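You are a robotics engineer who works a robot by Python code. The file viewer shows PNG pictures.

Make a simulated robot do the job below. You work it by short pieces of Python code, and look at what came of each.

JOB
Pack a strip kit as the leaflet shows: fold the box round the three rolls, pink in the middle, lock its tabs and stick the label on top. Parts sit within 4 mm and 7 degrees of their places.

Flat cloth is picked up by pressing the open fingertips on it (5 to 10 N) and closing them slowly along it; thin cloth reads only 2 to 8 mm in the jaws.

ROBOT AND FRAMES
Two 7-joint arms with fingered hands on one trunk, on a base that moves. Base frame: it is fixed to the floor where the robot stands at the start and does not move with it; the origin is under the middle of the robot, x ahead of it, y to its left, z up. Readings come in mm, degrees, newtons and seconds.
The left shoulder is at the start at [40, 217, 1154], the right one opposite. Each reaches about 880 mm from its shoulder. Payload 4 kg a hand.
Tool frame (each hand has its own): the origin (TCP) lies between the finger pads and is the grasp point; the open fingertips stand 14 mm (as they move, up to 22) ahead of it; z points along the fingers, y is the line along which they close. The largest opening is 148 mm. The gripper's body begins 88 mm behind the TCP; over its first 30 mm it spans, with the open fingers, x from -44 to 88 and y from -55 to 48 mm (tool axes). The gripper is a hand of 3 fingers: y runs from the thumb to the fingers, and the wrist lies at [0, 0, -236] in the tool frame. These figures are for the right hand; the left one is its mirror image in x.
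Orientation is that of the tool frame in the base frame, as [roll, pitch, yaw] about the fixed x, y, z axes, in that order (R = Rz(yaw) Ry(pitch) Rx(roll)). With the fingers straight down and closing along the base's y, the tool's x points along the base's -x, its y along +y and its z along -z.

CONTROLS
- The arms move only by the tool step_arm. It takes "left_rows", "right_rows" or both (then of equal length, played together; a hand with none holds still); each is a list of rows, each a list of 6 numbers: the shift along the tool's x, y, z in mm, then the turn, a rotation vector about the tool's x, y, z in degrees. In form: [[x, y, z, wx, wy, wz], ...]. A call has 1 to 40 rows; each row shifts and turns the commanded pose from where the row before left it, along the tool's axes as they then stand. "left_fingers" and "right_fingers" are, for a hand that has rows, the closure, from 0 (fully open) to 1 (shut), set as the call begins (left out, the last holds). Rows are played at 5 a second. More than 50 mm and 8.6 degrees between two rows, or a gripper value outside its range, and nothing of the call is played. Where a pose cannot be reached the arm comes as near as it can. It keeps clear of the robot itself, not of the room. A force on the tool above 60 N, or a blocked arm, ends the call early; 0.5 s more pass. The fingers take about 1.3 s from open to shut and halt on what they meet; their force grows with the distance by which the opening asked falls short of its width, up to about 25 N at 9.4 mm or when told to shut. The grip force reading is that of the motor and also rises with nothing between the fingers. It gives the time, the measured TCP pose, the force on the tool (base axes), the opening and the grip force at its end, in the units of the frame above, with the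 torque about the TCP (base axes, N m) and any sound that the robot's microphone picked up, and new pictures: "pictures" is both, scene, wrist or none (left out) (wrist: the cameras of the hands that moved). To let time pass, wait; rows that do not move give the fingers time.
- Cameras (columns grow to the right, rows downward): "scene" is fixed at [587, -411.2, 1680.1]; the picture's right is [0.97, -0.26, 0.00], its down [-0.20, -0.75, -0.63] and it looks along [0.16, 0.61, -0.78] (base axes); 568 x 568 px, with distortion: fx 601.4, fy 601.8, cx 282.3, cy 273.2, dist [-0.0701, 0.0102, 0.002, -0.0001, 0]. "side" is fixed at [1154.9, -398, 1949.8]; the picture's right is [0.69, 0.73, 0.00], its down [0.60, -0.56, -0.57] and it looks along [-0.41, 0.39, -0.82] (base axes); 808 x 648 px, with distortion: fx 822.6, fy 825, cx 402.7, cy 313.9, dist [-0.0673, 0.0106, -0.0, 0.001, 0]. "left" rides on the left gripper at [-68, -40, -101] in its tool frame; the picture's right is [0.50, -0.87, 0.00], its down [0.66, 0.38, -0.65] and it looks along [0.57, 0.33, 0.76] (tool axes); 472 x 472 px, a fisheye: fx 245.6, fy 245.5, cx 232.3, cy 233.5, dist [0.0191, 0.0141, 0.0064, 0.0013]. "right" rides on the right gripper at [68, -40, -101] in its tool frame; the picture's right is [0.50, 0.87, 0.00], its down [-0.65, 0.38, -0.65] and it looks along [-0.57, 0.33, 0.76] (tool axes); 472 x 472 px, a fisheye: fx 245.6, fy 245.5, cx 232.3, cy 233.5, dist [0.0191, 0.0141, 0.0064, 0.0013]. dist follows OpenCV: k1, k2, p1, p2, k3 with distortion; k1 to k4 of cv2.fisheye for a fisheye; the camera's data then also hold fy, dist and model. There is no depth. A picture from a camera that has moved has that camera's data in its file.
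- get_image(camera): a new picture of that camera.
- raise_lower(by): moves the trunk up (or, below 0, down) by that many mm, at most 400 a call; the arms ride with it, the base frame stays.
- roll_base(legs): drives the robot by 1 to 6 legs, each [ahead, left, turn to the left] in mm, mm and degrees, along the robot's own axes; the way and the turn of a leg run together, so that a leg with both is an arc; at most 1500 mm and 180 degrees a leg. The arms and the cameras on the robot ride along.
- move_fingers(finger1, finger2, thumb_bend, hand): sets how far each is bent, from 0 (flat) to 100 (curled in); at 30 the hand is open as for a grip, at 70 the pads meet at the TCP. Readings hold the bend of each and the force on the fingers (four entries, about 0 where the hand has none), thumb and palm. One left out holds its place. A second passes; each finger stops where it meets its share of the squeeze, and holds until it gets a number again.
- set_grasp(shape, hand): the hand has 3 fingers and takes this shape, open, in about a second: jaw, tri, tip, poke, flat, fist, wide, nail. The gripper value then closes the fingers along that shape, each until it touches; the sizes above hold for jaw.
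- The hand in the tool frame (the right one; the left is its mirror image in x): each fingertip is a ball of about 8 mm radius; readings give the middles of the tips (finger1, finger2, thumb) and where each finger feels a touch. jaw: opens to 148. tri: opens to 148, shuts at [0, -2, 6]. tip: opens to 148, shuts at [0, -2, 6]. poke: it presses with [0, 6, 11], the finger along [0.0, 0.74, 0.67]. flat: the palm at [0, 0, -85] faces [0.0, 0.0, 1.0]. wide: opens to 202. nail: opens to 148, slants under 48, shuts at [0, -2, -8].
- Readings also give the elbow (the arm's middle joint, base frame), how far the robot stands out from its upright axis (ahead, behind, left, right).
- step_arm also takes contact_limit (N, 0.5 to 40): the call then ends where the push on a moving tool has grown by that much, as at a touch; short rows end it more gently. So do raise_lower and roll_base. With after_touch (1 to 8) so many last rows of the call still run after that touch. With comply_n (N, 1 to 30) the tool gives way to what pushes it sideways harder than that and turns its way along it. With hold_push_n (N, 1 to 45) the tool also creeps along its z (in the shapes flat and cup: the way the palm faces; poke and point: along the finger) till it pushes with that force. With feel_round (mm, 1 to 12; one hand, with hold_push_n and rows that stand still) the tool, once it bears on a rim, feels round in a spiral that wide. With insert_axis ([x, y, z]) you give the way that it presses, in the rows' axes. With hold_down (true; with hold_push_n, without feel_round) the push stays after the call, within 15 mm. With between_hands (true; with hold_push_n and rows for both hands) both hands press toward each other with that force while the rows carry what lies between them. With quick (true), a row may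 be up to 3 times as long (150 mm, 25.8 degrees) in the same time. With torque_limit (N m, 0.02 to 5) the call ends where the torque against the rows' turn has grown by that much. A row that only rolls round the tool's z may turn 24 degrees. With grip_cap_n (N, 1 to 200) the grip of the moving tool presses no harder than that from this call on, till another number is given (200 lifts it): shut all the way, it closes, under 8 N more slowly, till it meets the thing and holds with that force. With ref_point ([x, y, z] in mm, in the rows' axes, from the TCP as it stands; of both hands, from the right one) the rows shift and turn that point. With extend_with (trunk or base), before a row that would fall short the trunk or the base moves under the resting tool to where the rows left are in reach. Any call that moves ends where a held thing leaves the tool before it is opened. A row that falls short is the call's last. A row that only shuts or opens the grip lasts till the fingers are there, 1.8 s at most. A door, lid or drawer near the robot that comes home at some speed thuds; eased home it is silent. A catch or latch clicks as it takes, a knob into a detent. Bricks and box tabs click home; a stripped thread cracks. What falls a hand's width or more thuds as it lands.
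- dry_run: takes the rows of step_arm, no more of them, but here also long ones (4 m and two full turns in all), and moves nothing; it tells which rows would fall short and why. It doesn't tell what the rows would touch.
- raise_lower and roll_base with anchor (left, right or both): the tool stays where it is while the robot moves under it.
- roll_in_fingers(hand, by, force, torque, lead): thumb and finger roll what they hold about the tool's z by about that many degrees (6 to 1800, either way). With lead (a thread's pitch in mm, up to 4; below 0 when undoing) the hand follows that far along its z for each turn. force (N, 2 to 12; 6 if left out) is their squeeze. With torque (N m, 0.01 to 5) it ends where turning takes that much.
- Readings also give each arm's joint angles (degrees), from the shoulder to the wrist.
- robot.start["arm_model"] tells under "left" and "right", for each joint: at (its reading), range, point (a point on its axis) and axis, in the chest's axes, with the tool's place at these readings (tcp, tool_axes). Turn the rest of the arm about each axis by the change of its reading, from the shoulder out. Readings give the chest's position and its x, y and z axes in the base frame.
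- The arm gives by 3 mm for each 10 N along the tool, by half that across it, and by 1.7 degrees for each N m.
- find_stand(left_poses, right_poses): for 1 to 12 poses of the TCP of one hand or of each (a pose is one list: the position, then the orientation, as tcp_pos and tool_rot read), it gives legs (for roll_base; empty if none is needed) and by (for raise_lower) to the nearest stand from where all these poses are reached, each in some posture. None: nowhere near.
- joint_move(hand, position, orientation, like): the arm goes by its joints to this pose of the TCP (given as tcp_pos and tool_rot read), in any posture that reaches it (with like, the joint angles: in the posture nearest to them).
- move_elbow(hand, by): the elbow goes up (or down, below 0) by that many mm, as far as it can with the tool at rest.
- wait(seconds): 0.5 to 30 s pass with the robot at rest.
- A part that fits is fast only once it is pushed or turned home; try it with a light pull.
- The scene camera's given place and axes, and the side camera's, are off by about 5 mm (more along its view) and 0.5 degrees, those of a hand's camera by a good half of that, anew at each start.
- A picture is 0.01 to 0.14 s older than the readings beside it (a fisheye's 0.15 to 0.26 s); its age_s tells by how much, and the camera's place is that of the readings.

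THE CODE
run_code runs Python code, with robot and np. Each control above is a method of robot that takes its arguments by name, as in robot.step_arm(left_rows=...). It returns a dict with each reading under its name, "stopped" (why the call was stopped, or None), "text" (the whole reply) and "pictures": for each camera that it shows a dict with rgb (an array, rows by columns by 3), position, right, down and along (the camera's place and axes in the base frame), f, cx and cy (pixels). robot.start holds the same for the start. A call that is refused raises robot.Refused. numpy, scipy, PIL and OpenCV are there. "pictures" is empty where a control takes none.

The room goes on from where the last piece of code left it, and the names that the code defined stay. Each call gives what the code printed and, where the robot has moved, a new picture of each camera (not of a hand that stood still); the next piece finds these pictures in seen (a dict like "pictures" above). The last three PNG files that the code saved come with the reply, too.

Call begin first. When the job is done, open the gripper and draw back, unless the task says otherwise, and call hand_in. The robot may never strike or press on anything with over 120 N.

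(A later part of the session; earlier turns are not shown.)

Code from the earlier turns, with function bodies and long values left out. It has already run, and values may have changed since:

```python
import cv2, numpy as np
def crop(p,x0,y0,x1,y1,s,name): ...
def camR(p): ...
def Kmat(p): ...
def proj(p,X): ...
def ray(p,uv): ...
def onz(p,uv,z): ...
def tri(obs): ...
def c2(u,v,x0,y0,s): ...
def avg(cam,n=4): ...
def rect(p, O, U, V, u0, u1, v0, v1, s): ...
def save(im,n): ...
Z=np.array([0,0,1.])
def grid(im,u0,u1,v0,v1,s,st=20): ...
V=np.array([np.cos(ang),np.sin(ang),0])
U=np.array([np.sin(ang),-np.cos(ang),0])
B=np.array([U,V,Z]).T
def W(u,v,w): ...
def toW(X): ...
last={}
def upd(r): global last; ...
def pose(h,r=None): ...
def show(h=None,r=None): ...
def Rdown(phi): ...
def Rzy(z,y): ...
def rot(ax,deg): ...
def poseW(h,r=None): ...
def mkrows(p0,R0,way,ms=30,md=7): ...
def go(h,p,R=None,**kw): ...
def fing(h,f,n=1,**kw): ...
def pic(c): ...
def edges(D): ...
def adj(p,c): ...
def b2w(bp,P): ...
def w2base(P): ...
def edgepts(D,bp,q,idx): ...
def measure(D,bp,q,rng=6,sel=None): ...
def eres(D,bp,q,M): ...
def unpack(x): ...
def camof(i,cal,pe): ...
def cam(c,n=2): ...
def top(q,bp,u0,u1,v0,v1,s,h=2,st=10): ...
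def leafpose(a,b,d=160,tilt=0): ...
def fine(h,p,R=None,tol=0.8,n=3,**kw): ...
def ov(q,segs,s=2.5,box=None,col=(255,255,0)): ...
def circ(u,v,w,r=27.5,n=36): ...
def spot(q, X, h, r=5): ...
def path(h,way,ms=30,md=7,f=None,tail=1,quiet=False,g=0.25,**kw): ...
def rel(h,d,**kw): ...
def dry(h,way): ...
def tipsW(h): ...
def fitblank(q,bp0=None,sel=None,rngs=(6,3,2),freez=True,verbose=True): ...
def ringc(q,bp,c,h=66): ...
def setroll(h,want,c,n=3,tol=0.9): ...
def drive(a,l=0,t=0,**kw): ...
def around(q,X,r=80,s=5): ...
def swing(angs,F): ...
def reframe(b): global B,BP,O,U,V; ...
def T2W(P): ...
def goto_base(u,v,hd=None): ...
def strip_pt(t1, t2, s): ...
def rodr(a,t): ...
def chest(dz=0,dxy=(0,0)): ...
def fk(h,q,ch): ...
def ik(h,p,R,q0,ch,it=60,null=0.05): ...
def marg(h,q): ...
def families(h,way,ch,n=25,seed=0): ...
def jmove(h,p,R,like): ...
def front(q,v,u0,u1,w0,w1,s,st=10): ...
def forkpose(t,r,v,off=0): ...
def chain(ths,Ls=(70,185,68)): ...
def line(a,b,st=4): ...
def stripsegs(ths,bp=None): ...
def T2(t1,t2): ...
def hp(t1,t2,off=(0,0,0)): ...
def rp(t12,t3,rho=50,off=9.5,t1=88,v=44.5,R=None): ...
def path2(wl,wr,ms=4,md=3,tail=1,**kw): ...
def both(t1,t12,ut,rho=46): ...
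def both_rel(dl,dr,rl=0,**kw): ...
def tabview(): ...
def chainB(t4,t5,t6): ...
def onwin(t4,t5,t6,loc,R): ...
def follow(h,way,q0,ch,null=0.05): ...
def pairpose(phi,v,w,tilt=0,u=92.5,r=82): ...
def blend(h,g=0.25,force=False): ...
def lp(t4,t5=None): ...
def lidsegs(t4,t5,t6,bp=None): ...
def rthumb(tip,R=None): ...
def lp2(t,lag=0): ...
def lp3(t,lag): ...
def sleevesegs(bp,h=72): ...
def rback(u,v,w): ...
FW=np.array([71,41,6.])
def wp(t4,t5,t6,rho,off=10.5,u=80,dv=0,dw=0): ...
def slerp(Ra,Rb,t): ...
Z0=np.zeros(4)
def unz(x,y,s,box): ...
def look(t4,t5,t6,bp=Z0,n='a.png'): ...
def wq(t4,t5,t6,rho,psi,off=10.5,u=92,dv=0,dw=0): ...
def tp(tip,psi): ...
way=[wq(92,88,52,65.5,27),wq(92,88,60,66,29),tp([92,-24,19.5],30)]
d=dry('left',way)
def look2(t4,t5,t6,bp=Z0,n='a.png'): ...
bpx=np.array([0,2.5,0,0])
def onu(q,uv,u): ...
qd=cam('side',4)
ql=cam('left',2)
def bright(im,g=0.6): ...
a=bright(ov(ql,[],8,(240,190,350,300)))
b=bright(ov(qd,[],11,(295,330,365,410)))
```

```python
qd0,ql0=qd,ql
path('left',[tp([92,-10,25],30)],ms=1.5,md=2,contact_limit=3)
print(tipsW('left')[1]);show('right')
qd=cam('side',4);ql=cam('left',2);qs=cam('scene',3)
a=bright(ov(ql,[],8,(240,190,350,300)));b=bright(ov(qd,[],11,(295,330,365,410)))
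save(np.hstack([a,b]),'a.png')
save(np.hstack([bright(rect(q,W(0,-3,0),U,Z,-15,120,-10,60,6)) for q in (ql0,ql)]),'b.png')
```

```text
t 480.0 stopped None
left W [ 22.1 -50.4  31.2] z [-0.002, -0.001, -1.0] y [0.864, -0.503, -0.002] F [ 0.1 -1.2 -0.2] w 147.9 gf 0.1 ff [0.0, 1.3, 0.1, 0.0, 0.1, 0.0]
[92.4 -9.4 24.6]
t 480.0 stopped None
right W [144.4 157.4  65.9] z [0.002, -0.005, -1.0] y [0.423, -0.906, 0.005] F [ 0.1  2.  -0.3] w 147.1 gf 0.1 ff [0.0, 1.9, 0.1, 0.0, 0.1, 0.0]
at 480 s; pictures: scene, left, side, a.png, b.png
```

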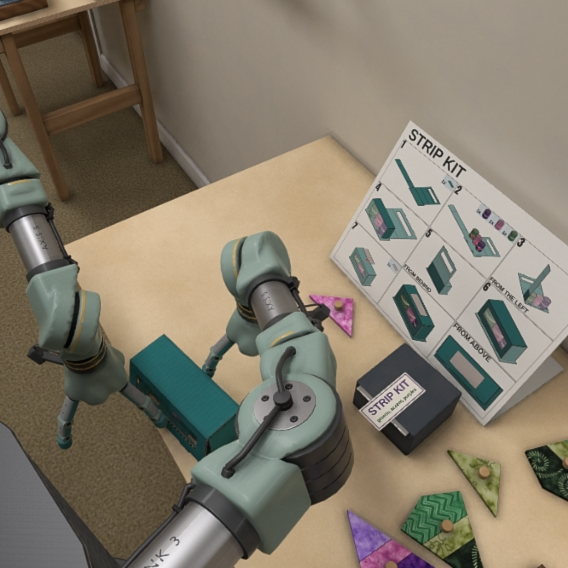

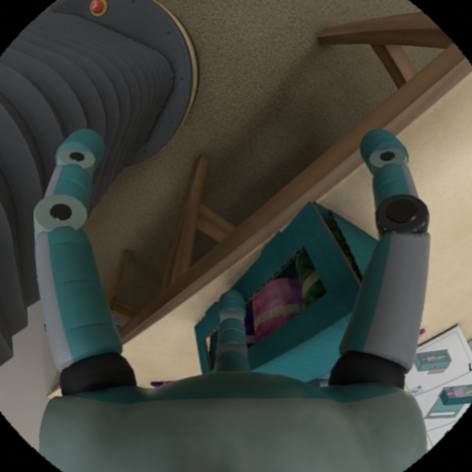

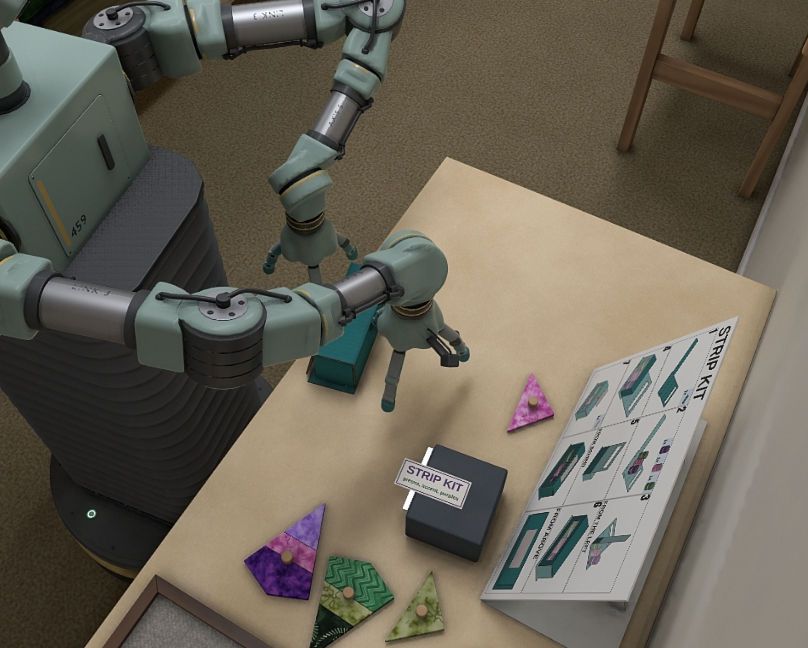

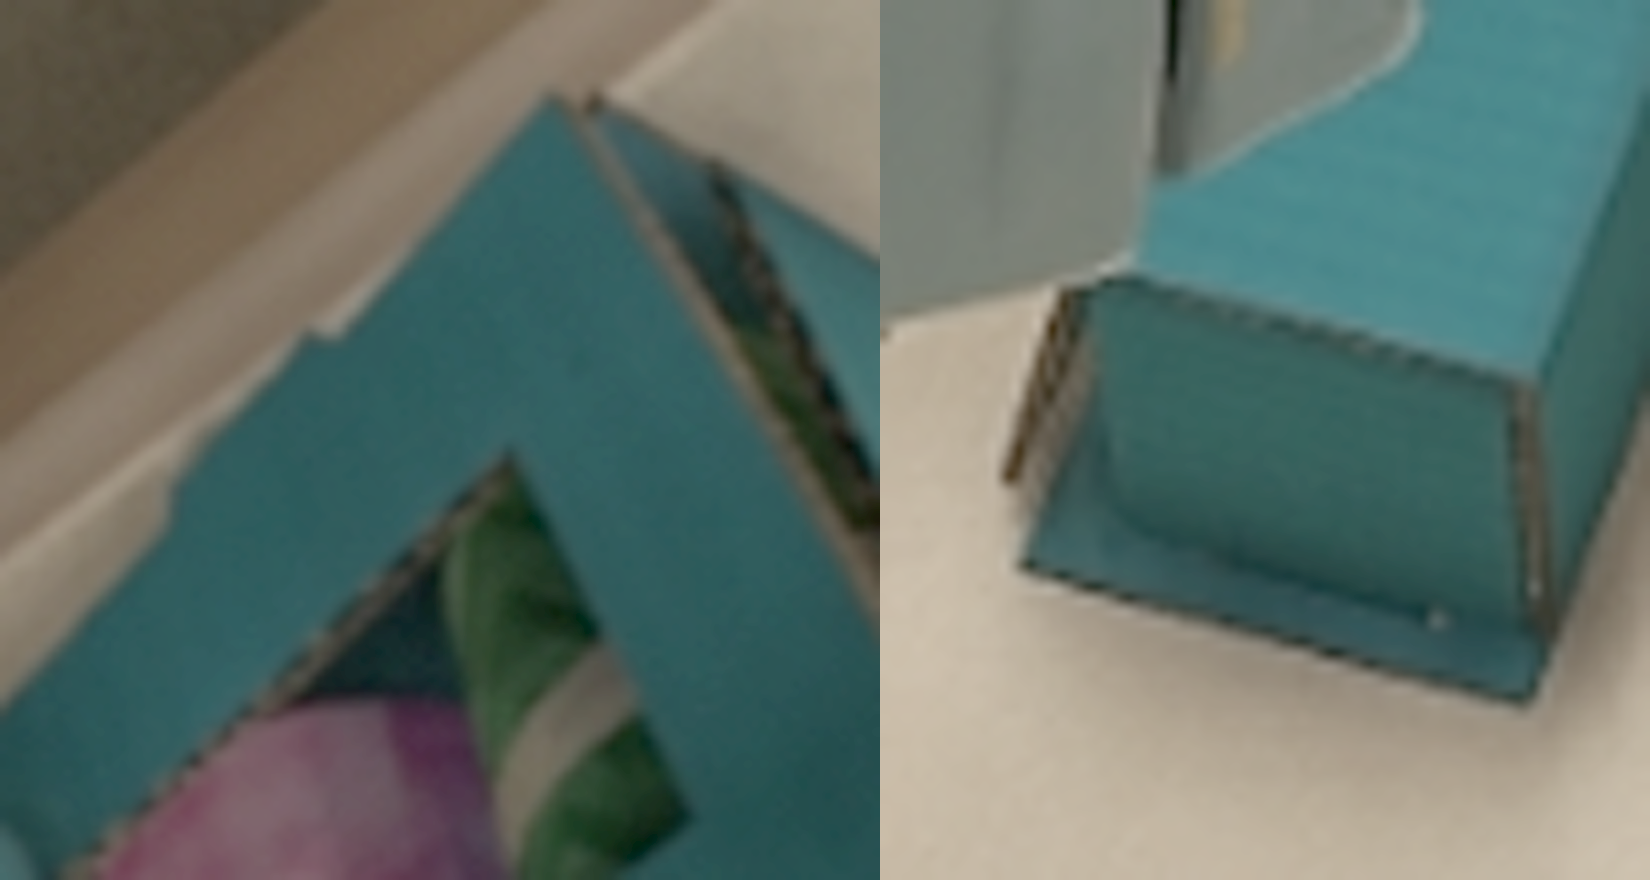

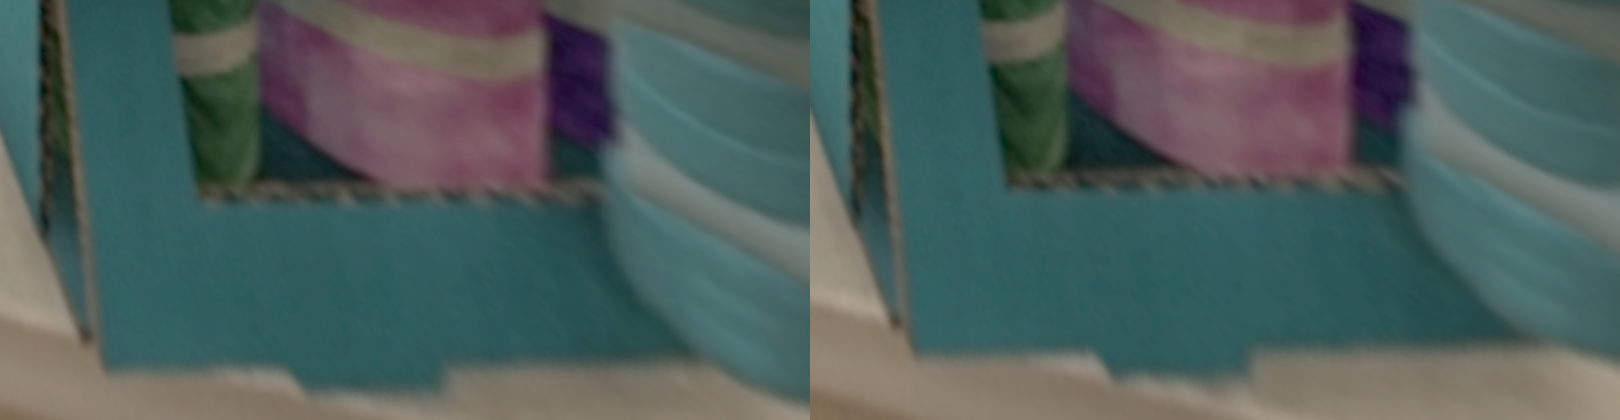

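```python
def mf(s=2):
    upd(robot.wait(seconds=s));print('meanF L',np.round(B.T@np.array(last['left_wrist_force']),2),last['left_finger forces'][:3],'R',np.round(B.T@np.array(last['right_wrist_force']),2),last['right_finger forces'][:3])
mf(3)
print(last['text'])
path('left',[tp([92,-12,15],30)],ms=2,md=2,contact_limit=3)
print(tipsW('left')[1]);mf(3)
qd=cam('side',4);ql=cam('left',2)
a=bright(ov(ql,[],8,(240,190,350,300)));b=bright(ov(qd,[],11,(295,330,365,410)))
save(np.hstack([a,b]),'a.png')
```

```text
meanF L [-0.8 -0.7  0.4] [0.1, 1.0, 0.1] R [-0.1  2.5 -0.3] [0.0, 1.8, 0.1]
time: 483.1
left_tcp_pos: [439.2, 66.4, 831.1]
left_tool_rot: [-180.0, 0.1, -0.8]
left_wrist_force: [-1.0, 0.3, 0.4]
left_mean force: [-0.78, -0.73, 0.06]
left_torque: [-0.06, -0.02, -0.06]
left_grip_width: 147.9
left_finger_force: 0.1
left_shape: jaw
left_bend: [30.0, 30.0, 30.0]
left_finger forces: [0.1, 1.0, 0.1, 0.0, 0.0, 0.0]
left_fingertips: [[-71.6, 41.4, 6.1], [70.8, 40.1, 6.4], [-0.4, -82.2, 5.8]]
left_touch: [-, [79.0, 41.1, 12.6], -]
left_joint angles: [95.3, 36.5, -127.1, 133.4, 88.7, -74.3, 4.5]
left_elbow: [340.9, 287.5, 1205.7]
right_tcp_pos: [680.0, 61.8, 865.9]
right_tool_rot: [179.7, 0.1, -35.6]
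right_wrist_force: [2.2, 1.3, -0.3]
right_mean force: [1.93, 0.75, -0.11]
right_torque: [0.0, 0.03, -0.12]
right_grip_width: 147.1
right_finger_force: 0.1
right_shape: jaw
right_bend: [30.0, 29.0, 31.0]
right_finger forces: [0.0, 1.8, 0.1, 0.1, 0.0, 0.0]
right_fingertips: [[70.9, 41.5, 5.6], [-71.6, 41.3, 5.8], [-0.2, -81.6, 6.3]]
right_touch: [-, [-75.9, 49.3, 3.6], -]
right_joint angles: [89.5, -3.1, -109.1, 62.6, -106.7, 86.6, 11.3]
right_elbow: [654.2, -209.7, 1181.2]
trunk travel left (down, up): [-366.0, 140.0]
robot x, y, heading: [213.8, -237.7, 26.8]
stands out: [644.0, 276.0, 493.0, 276.0]
chest position: [219.3, -233.7, 1193.6]
chest axes: [[0.8949, 0.4461, -0.005], [-0.4462, 0.895, -0.0012], [0.0039, 0.0033, 1.0]]
t 484.7 stopped None
left W [ 21.2 -51.9  20.8] z [0.001, 0.002, -1.0] y [0.865, -0.502, -0.0] F [ 0.  -0.8  0.4] w 148.2 gf 0.2 ff [0.0, 0.8, 0.1, 0.1, 0.1, 0.0]
[92.5 -9.5 15.4]
meanF L [-0.7 -0.5 -0.8] [0.1, 0.7, 0.0] R [-0.1  1.8  0.3] [0.0, 1.2, 0.0]
at 488 s; pictures: scene, left, side, a.png
```

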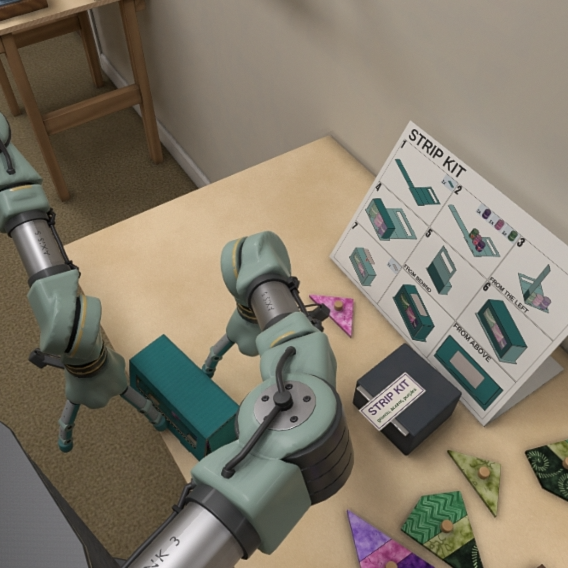

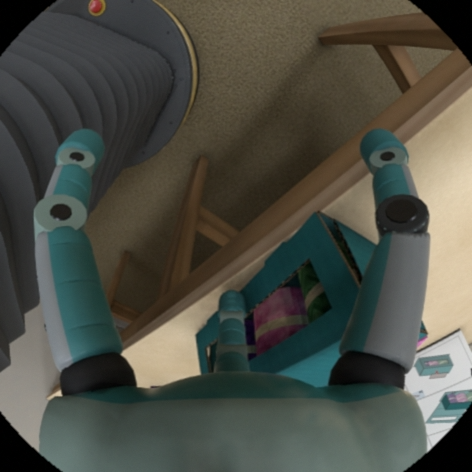

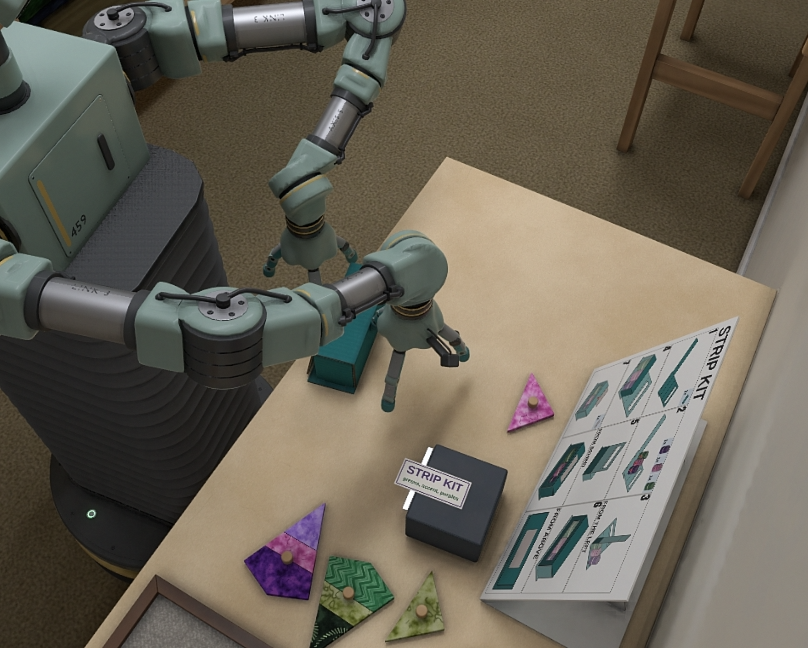

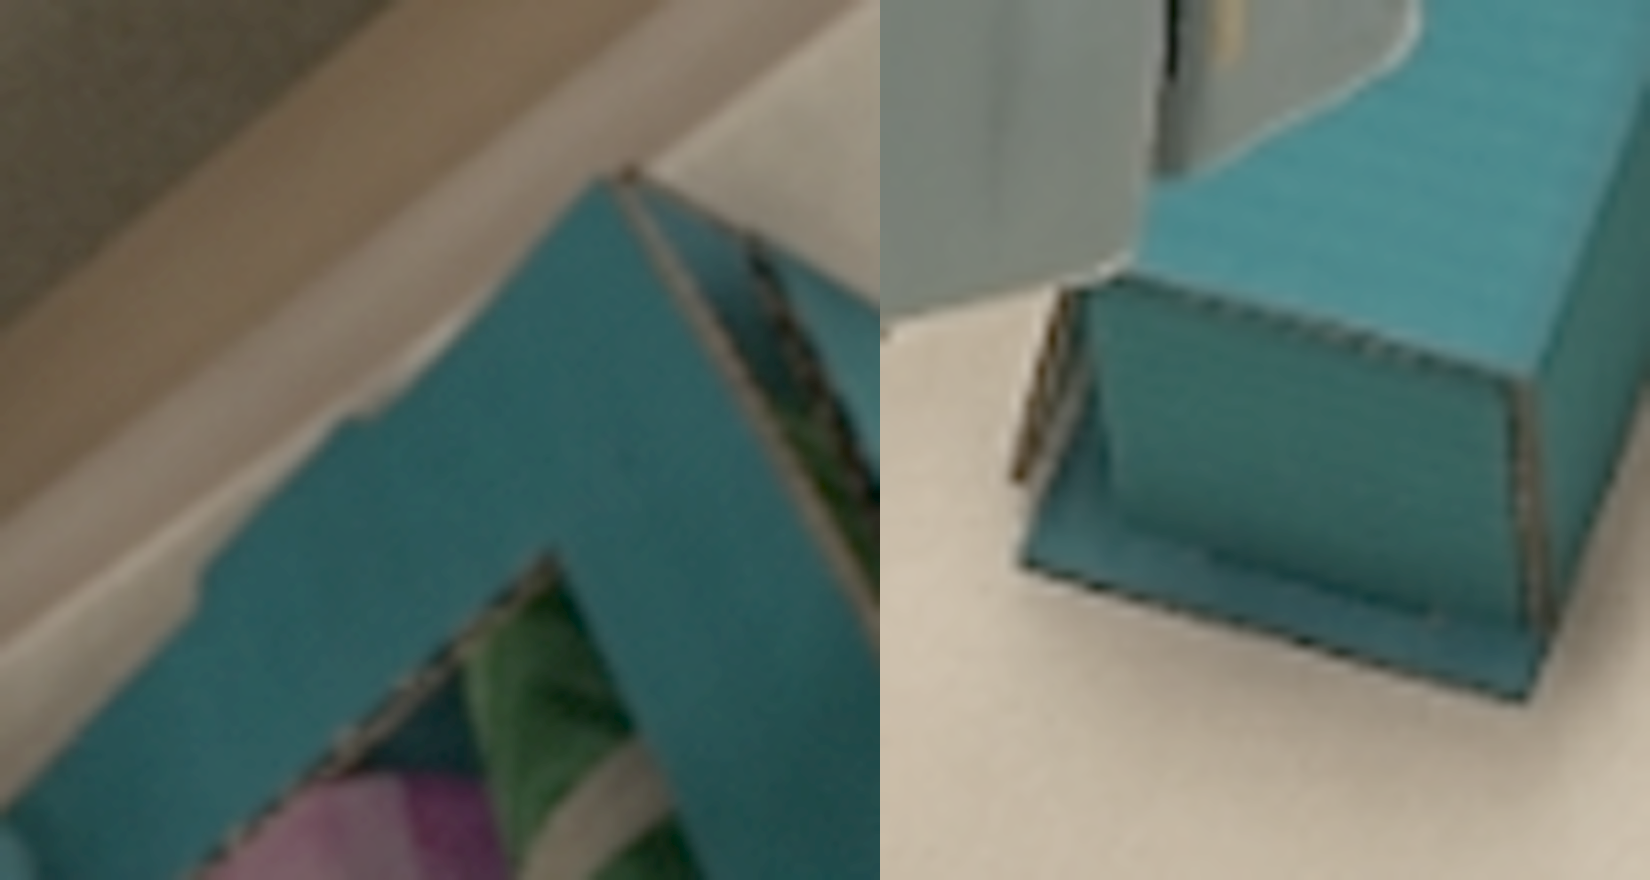

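```python
def touch(n=6):
    T=[];F=[]
    for i in range(n):
        upd(robot.wait(seconds=0.5));t=last['left_touch'][1]
        F.append(last['left_finger forces'][1])
        if t is not None and not isinstance(t,str): T.append(np.array(t)-np.array(last['left_fingertips'][1]))
    R=poseW('left')[1]
    if T: print('touch tool',np.round(np.mean(T,0),1),'W',np.round(R@np.mean(T,0),1),'sd',np.round(np.std(T,0),1),'F',np.round(np.mean(F),2))
    else: print('no touch',np.mean(F))
touch()
t0=np.array([92,-11,15.])
way=[tp(t0,a) for a in (25,20,15,10,5,0)]
d=dry('left',way+[tp([92,-2,24],0)]);print(d)
if d.startswith('every'):
    path('left',way,ms=4,md=2,contact_limit=2.5);print(tipsW('left'));touch()
qd=cam('side',4);ql=cam('left',2)
b=bright(ov(qd,[],11,(295,330,365,410)));a=bright(around(ql,[20,0,20],55,8))
save(np.hstack([a,b]),'a.png')
```

```text
touch tool [ 7.9 -0.1  5.8] W [ 3.8  6.9 -5.7] sd [0.6 0.6 0.6] F 0.7
every row is in reach
t 494.8 stopped None
left W [  9.7 -11.5  20.9] z [0.002, -0.003, -1.0] y [0.501, -0.865, 0.003] F [ 0.9 -0.9  0.2] w 148.0 gf 0.1 ff [0.1, 0.6, 0.1, 0.0, 0.1, 0.0]
[[-31.4 -83.2  14.9]
 [ 91.5 -11.8  13.8]
 [-31.8  59.4  14.8]]
touch tool [ 3.9 -6.3  1.6] W [ 0.3  7.4 -1.6] sd [0.2 0.3 0.2] F 0.62
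at 498 s; pictures: scene, left, side, a.png
```

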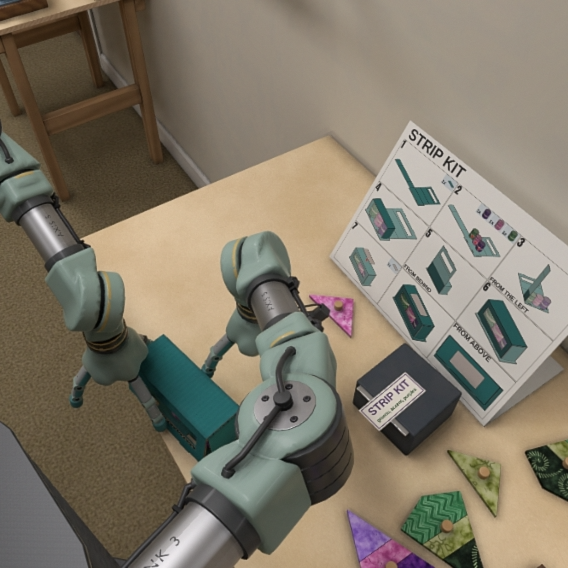

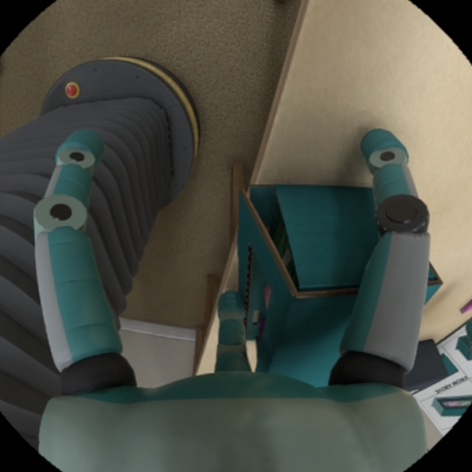

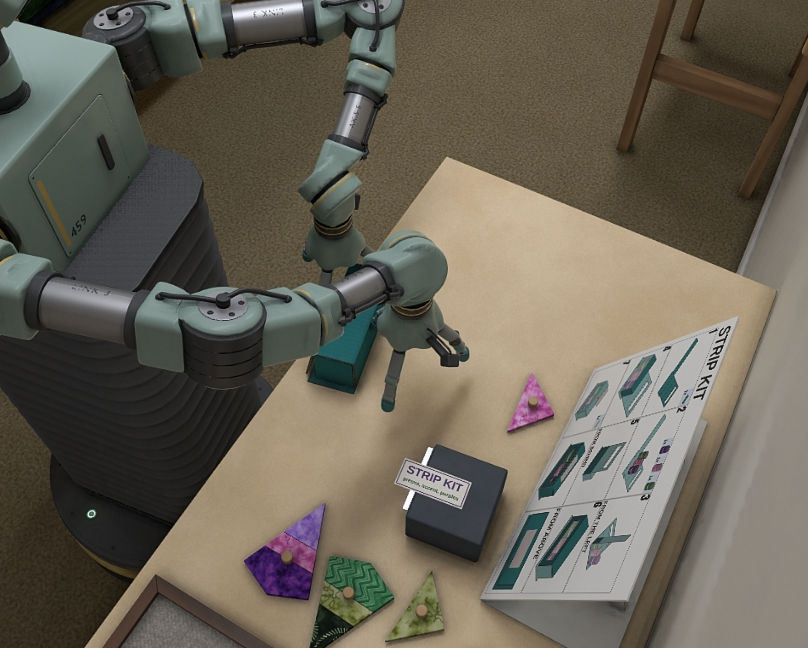

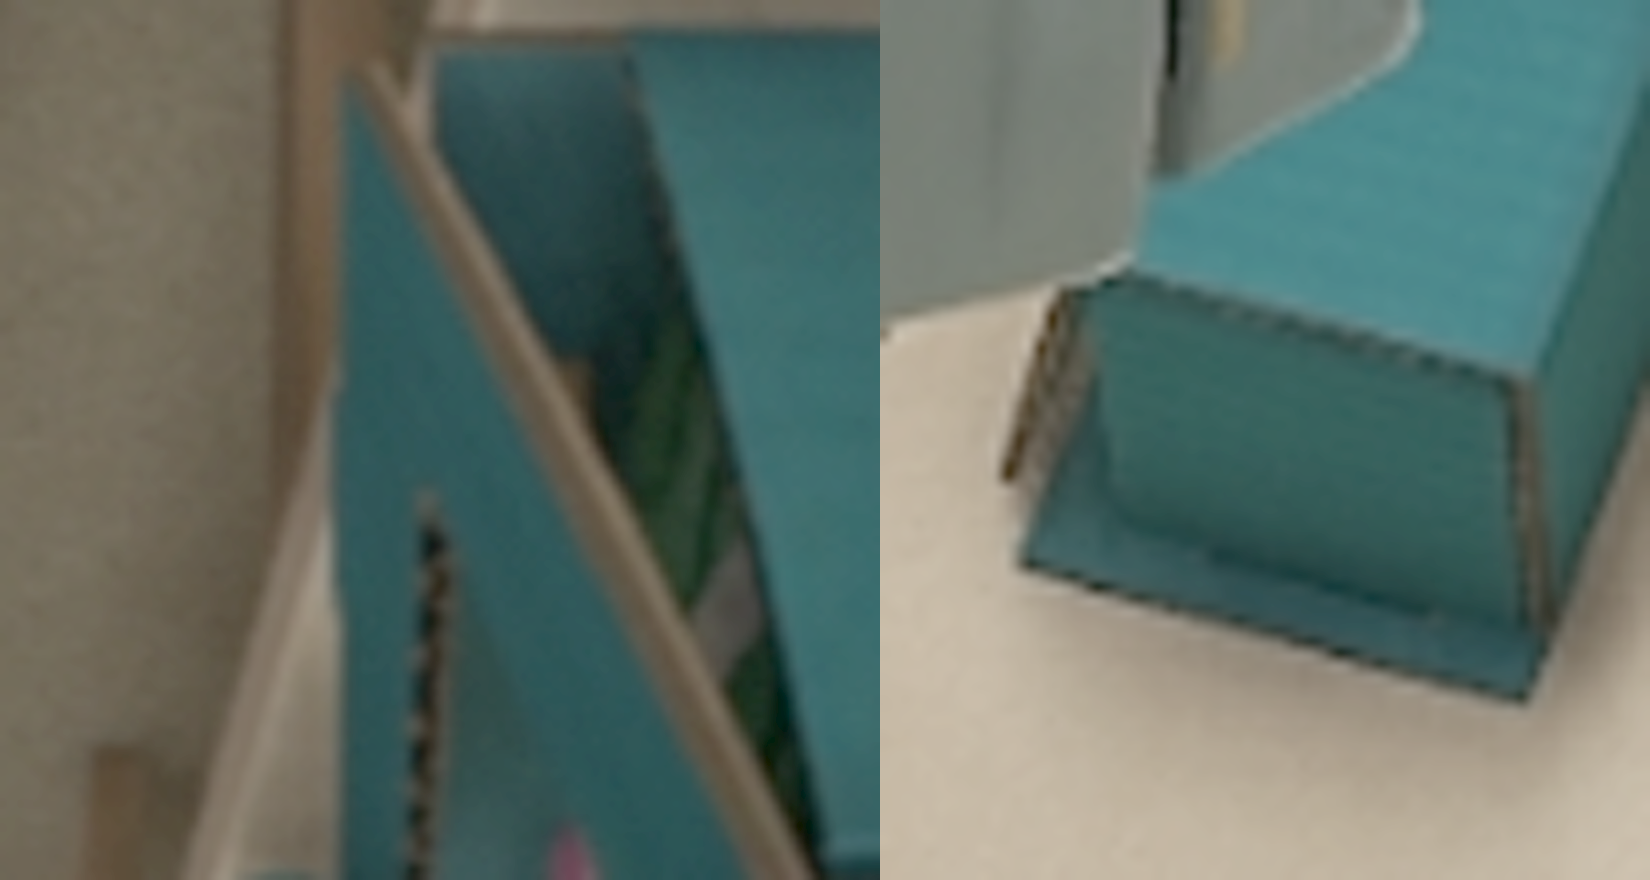

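```python
def prof(q,u=0,v0=-20,v1=100,w0=-10,w1=95,s=8):
    # view onto the plane u=const seen from the left: columns along -v
    return grid(bright(rect(q,W(u,0,0),V,Z,v0,v1,w0,w1,s)),v0,v1,w0,w1,s,10)
p0=prof(ql,0,-20,80)
path('left',[tp([92,-9.5,17],0),tp([92,-8,21],0)],ms=1.5,md=2,contact_limit=2.5);print(tipsW('left')[1]);touch(3)
ql=cam('left',2);qd=cam('side',4)
save(np.hstack([p0,prof(ql,0,-20,80)]),'a.png')
save(bright(ov(qd,[],11,(295,330,365,410))),'b.png')
```

```text
t 499.4 stopped None
left W [10.8 -7.5 27.5] z [-0.005, 0.001, -1.0] y [0.498, -0.867, -0.003] F [-1.2 -1.5 -1.3] w 147.8 gf 0.0 ff [0.1, 1.0, 0.0, 0.0, 0.0, 0.0]
[92.3 -8.3 21.7]
touch tool [ 3.2 -5.9  0.9] W [-0.2  6.7 -0.9] sd [0.1 0.1 0.2] F 0.97
at 501 s; pictures: scene, left, side, a.png, b.png
```

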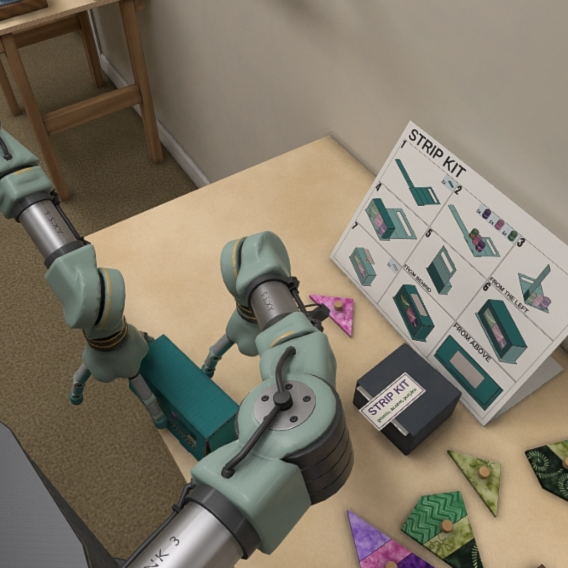

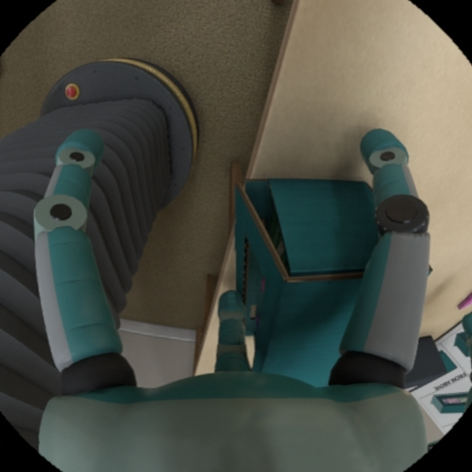

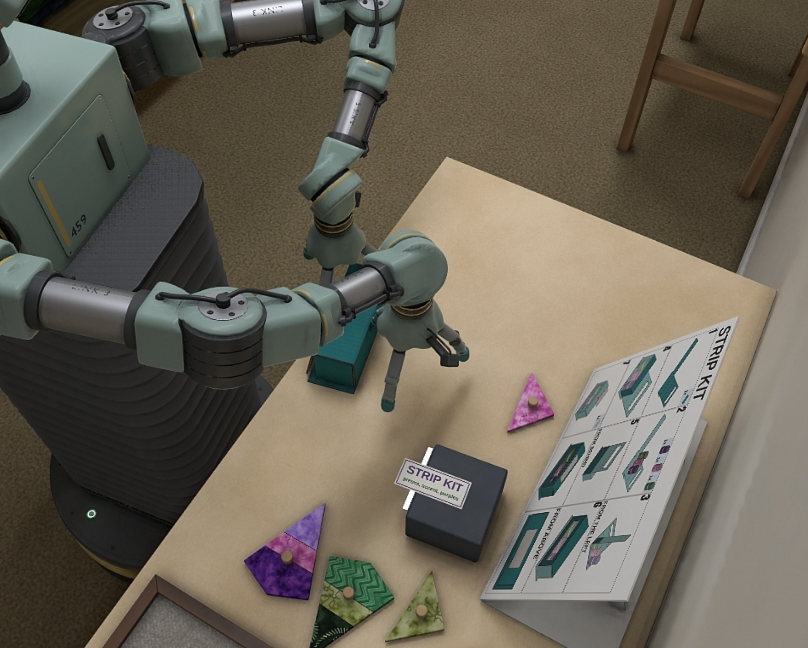

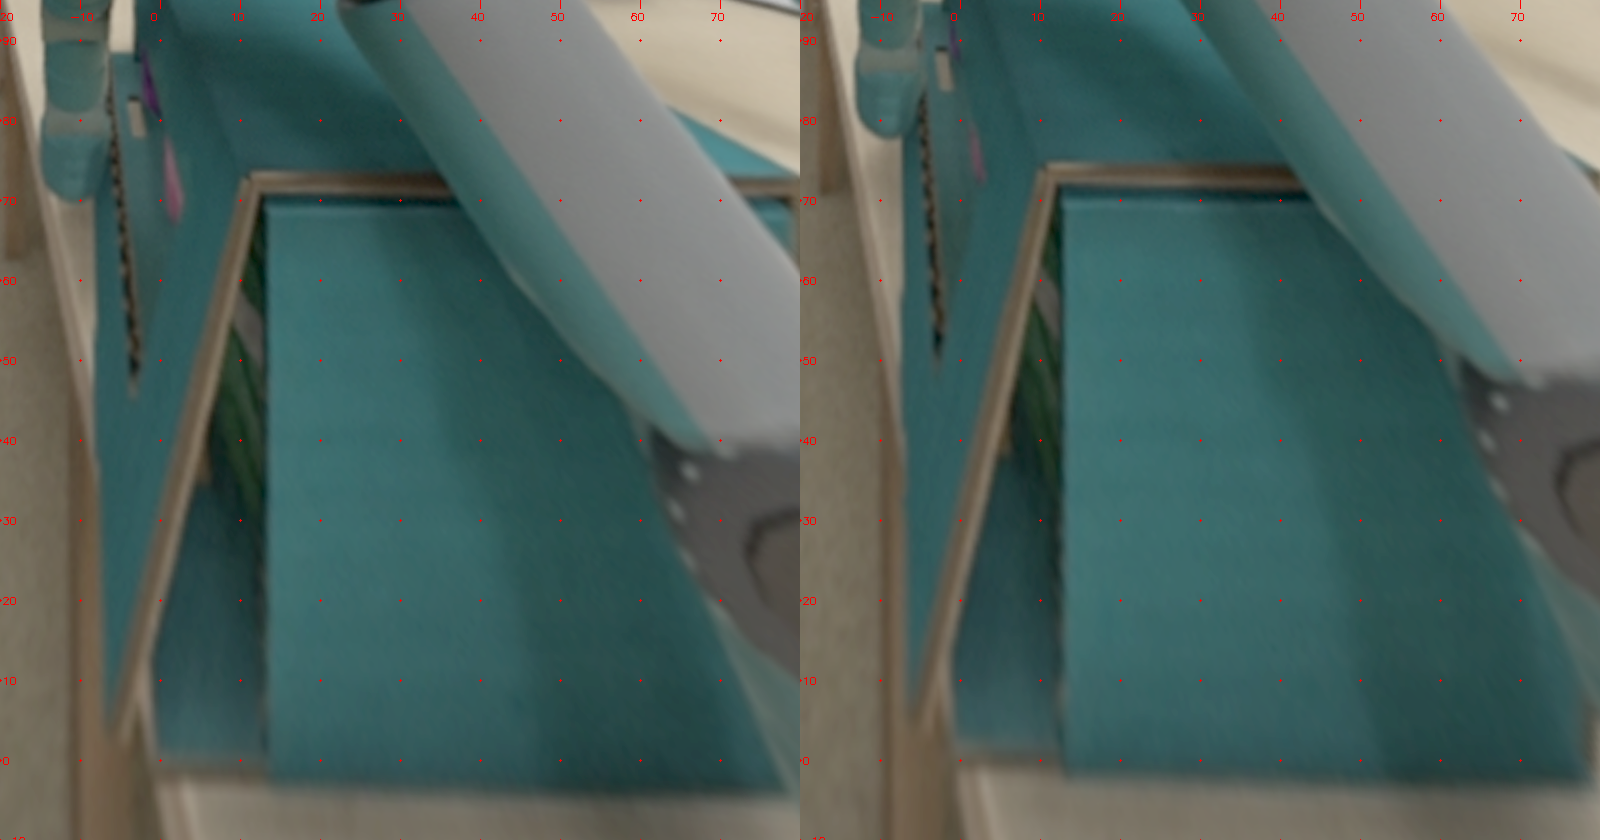

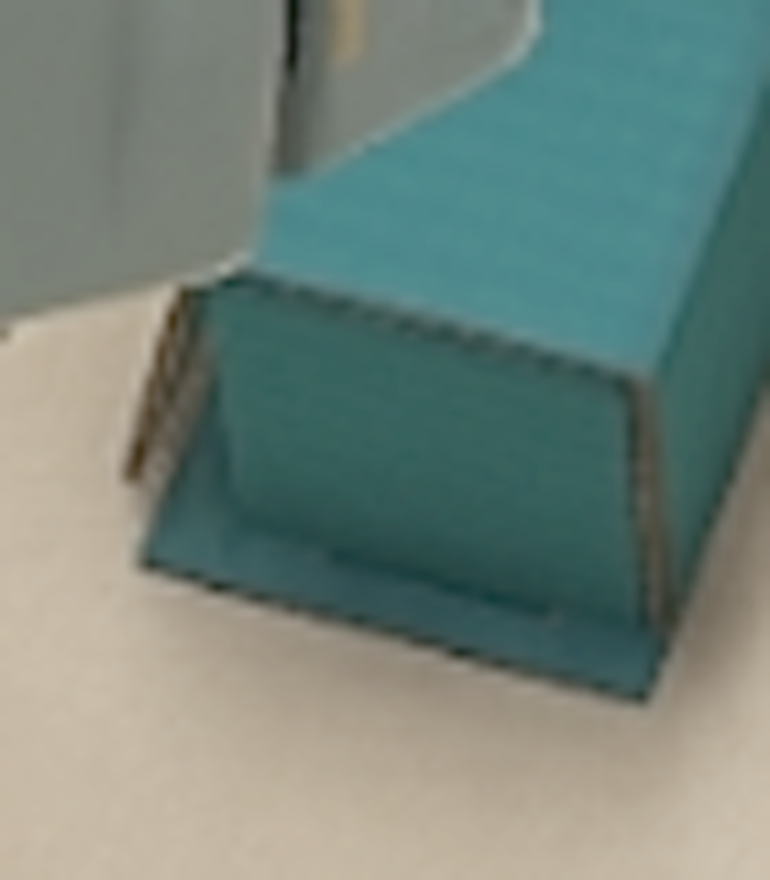

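```python
path('left',[tp([92,-10.5,14],0)],ms=2,md=2,contact_limit=2.5)
for v_,w_ in [(-8,16),(-6,18),(-4,20)]:
    r=path('left',[tp([92,v_,w_],0)],ms=1.2,md=2,contact_limit=2,quiet=True)
    print(np.round(tipsW('left')[1],1),last['left_finger forces'][1],last['right_finger forces'][1],r['stopped'],[l for l in r['text'].split('\n') if 'sound' in l or 'click' in l])
    if r['stopped'] or last['left_finger forces'][1]>2.2: break
ql=cam('left',2);qd=cam('side',4)
save(np.hstack([prof(ql,0,-20,80),bright(ov(qd,[],10.5,(295,330,365,410)))]),'a.png')
```

```text
t 502.1 stopped None
left W [ 10.7 -10.7  21.3] z [-0.002, 0.001, -1.0] y [0.5, -0.866, -0.002] F [ 0.6 -0.7  0.5] w 147.6 gf 0.1 ff [0.0, 0.7, 0.0, 0.1, 0.0, 0.1]
[91.7 -6.9 15.1] 1.1 0.8 None []
[90.6 -6.8 16.6] 1.1 0.9 None []
[91.8 -6.3 20.8] 1.8 1.2 None []
at 505 s; pictures: scene, left, side, a.png
```

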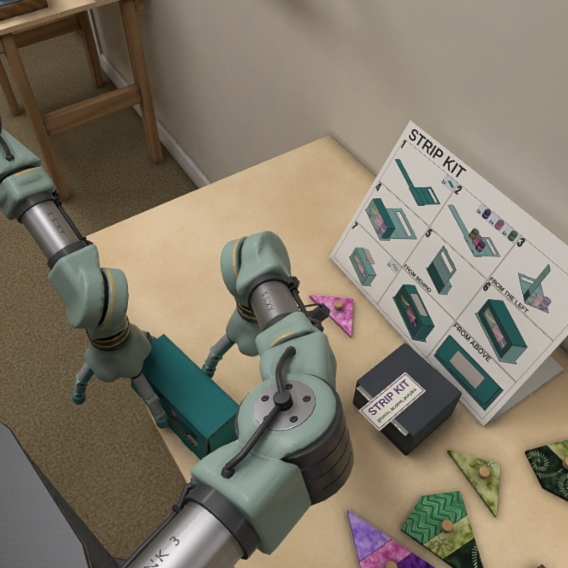

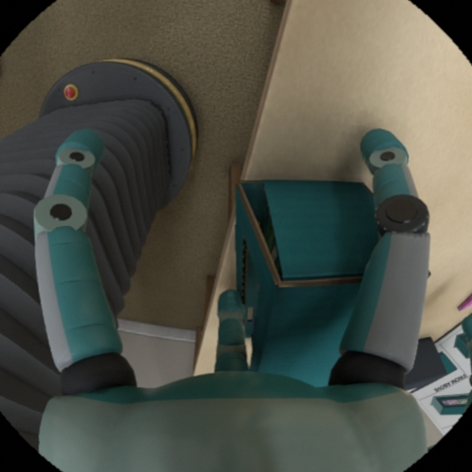

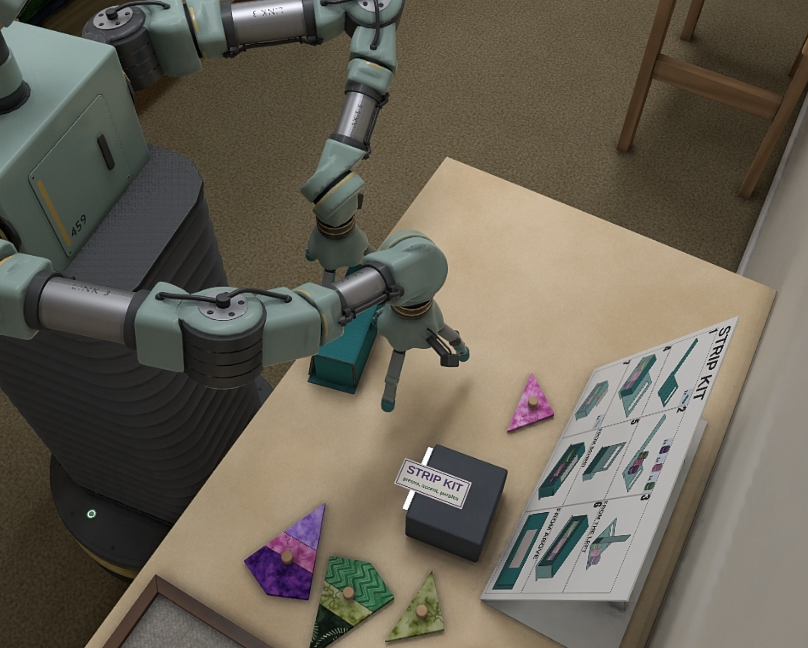

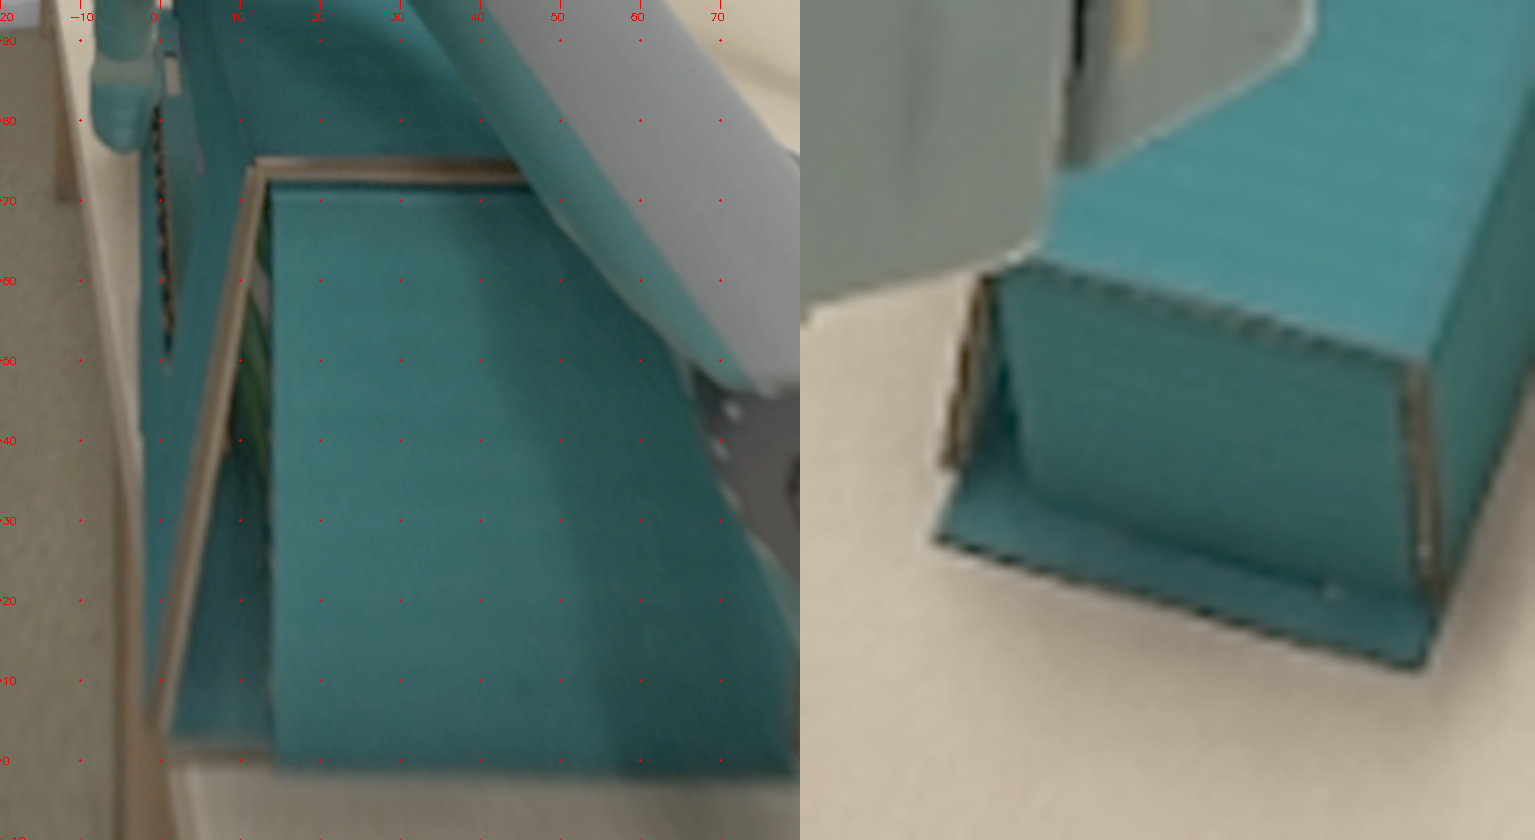

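```python
def st(v_,w_,ms=1.2,cl=2.5,psi=0,u=92):
    r=path('left',[tp([u,v_,w_],psi)],ms=ms,md=2,contact_limit=cl,quiet=True,g=0.1)
    print(np.round(tipsW('left')[1],1),'Lf',last['left_finger forces'][1],'Rf',last['right_finger forces'][1],'F',np.round(B.T@np.array(last['left_wrist_force']),1),r['stopped'],[l for l in r['text'].split('\n') if 'sound' in l or 'click' in l])
    return r
st(-8,17,2);st(-8,13,2)
for v_,w_ in [(-5,13),(-3.5,15),(-2.5,18),(-1.5,21)]:
    r=st(v_,w_)
    if r['stopped'] or last['left_finger forces'][1]>3.8: break
ql=cam('left',2);qd=cam('side',4)
save(np.hstack([prof(ql,0,-20,80),bright(ov(qd,[],10.5,(295,330,365,410)))]),'a.png')
```

```text
[92.6 -5.3 17.7] Lf 0.7 Rf 1.6 F [-0.7 -0.8  0.5] None []
[90.9 -7.3 14. ] Lf 0.7 Rf 1.6 F [ 0.2 -0.6  0.4] None []
[93.1 -7.3 14.5] Lf 1.3 Rf 1.5 F [ 0.6 -0.9  0.8] None []
[90.7 -4.9 13.9] Lf 2.7 Rf 2.3 F [-0.4 -3.4  0.1] None []
[90.8 -5.2 17.8] Lf 3.1 Rf 2.7 F [ 0.1 -3.1 -1.1] None []
[92.2 -0.4 21.3] Lf 0.8 Rf 1.5 F [-0.2 -0.8 -0.1] None []
at 513 s; pictures: scene, side, a.png
```

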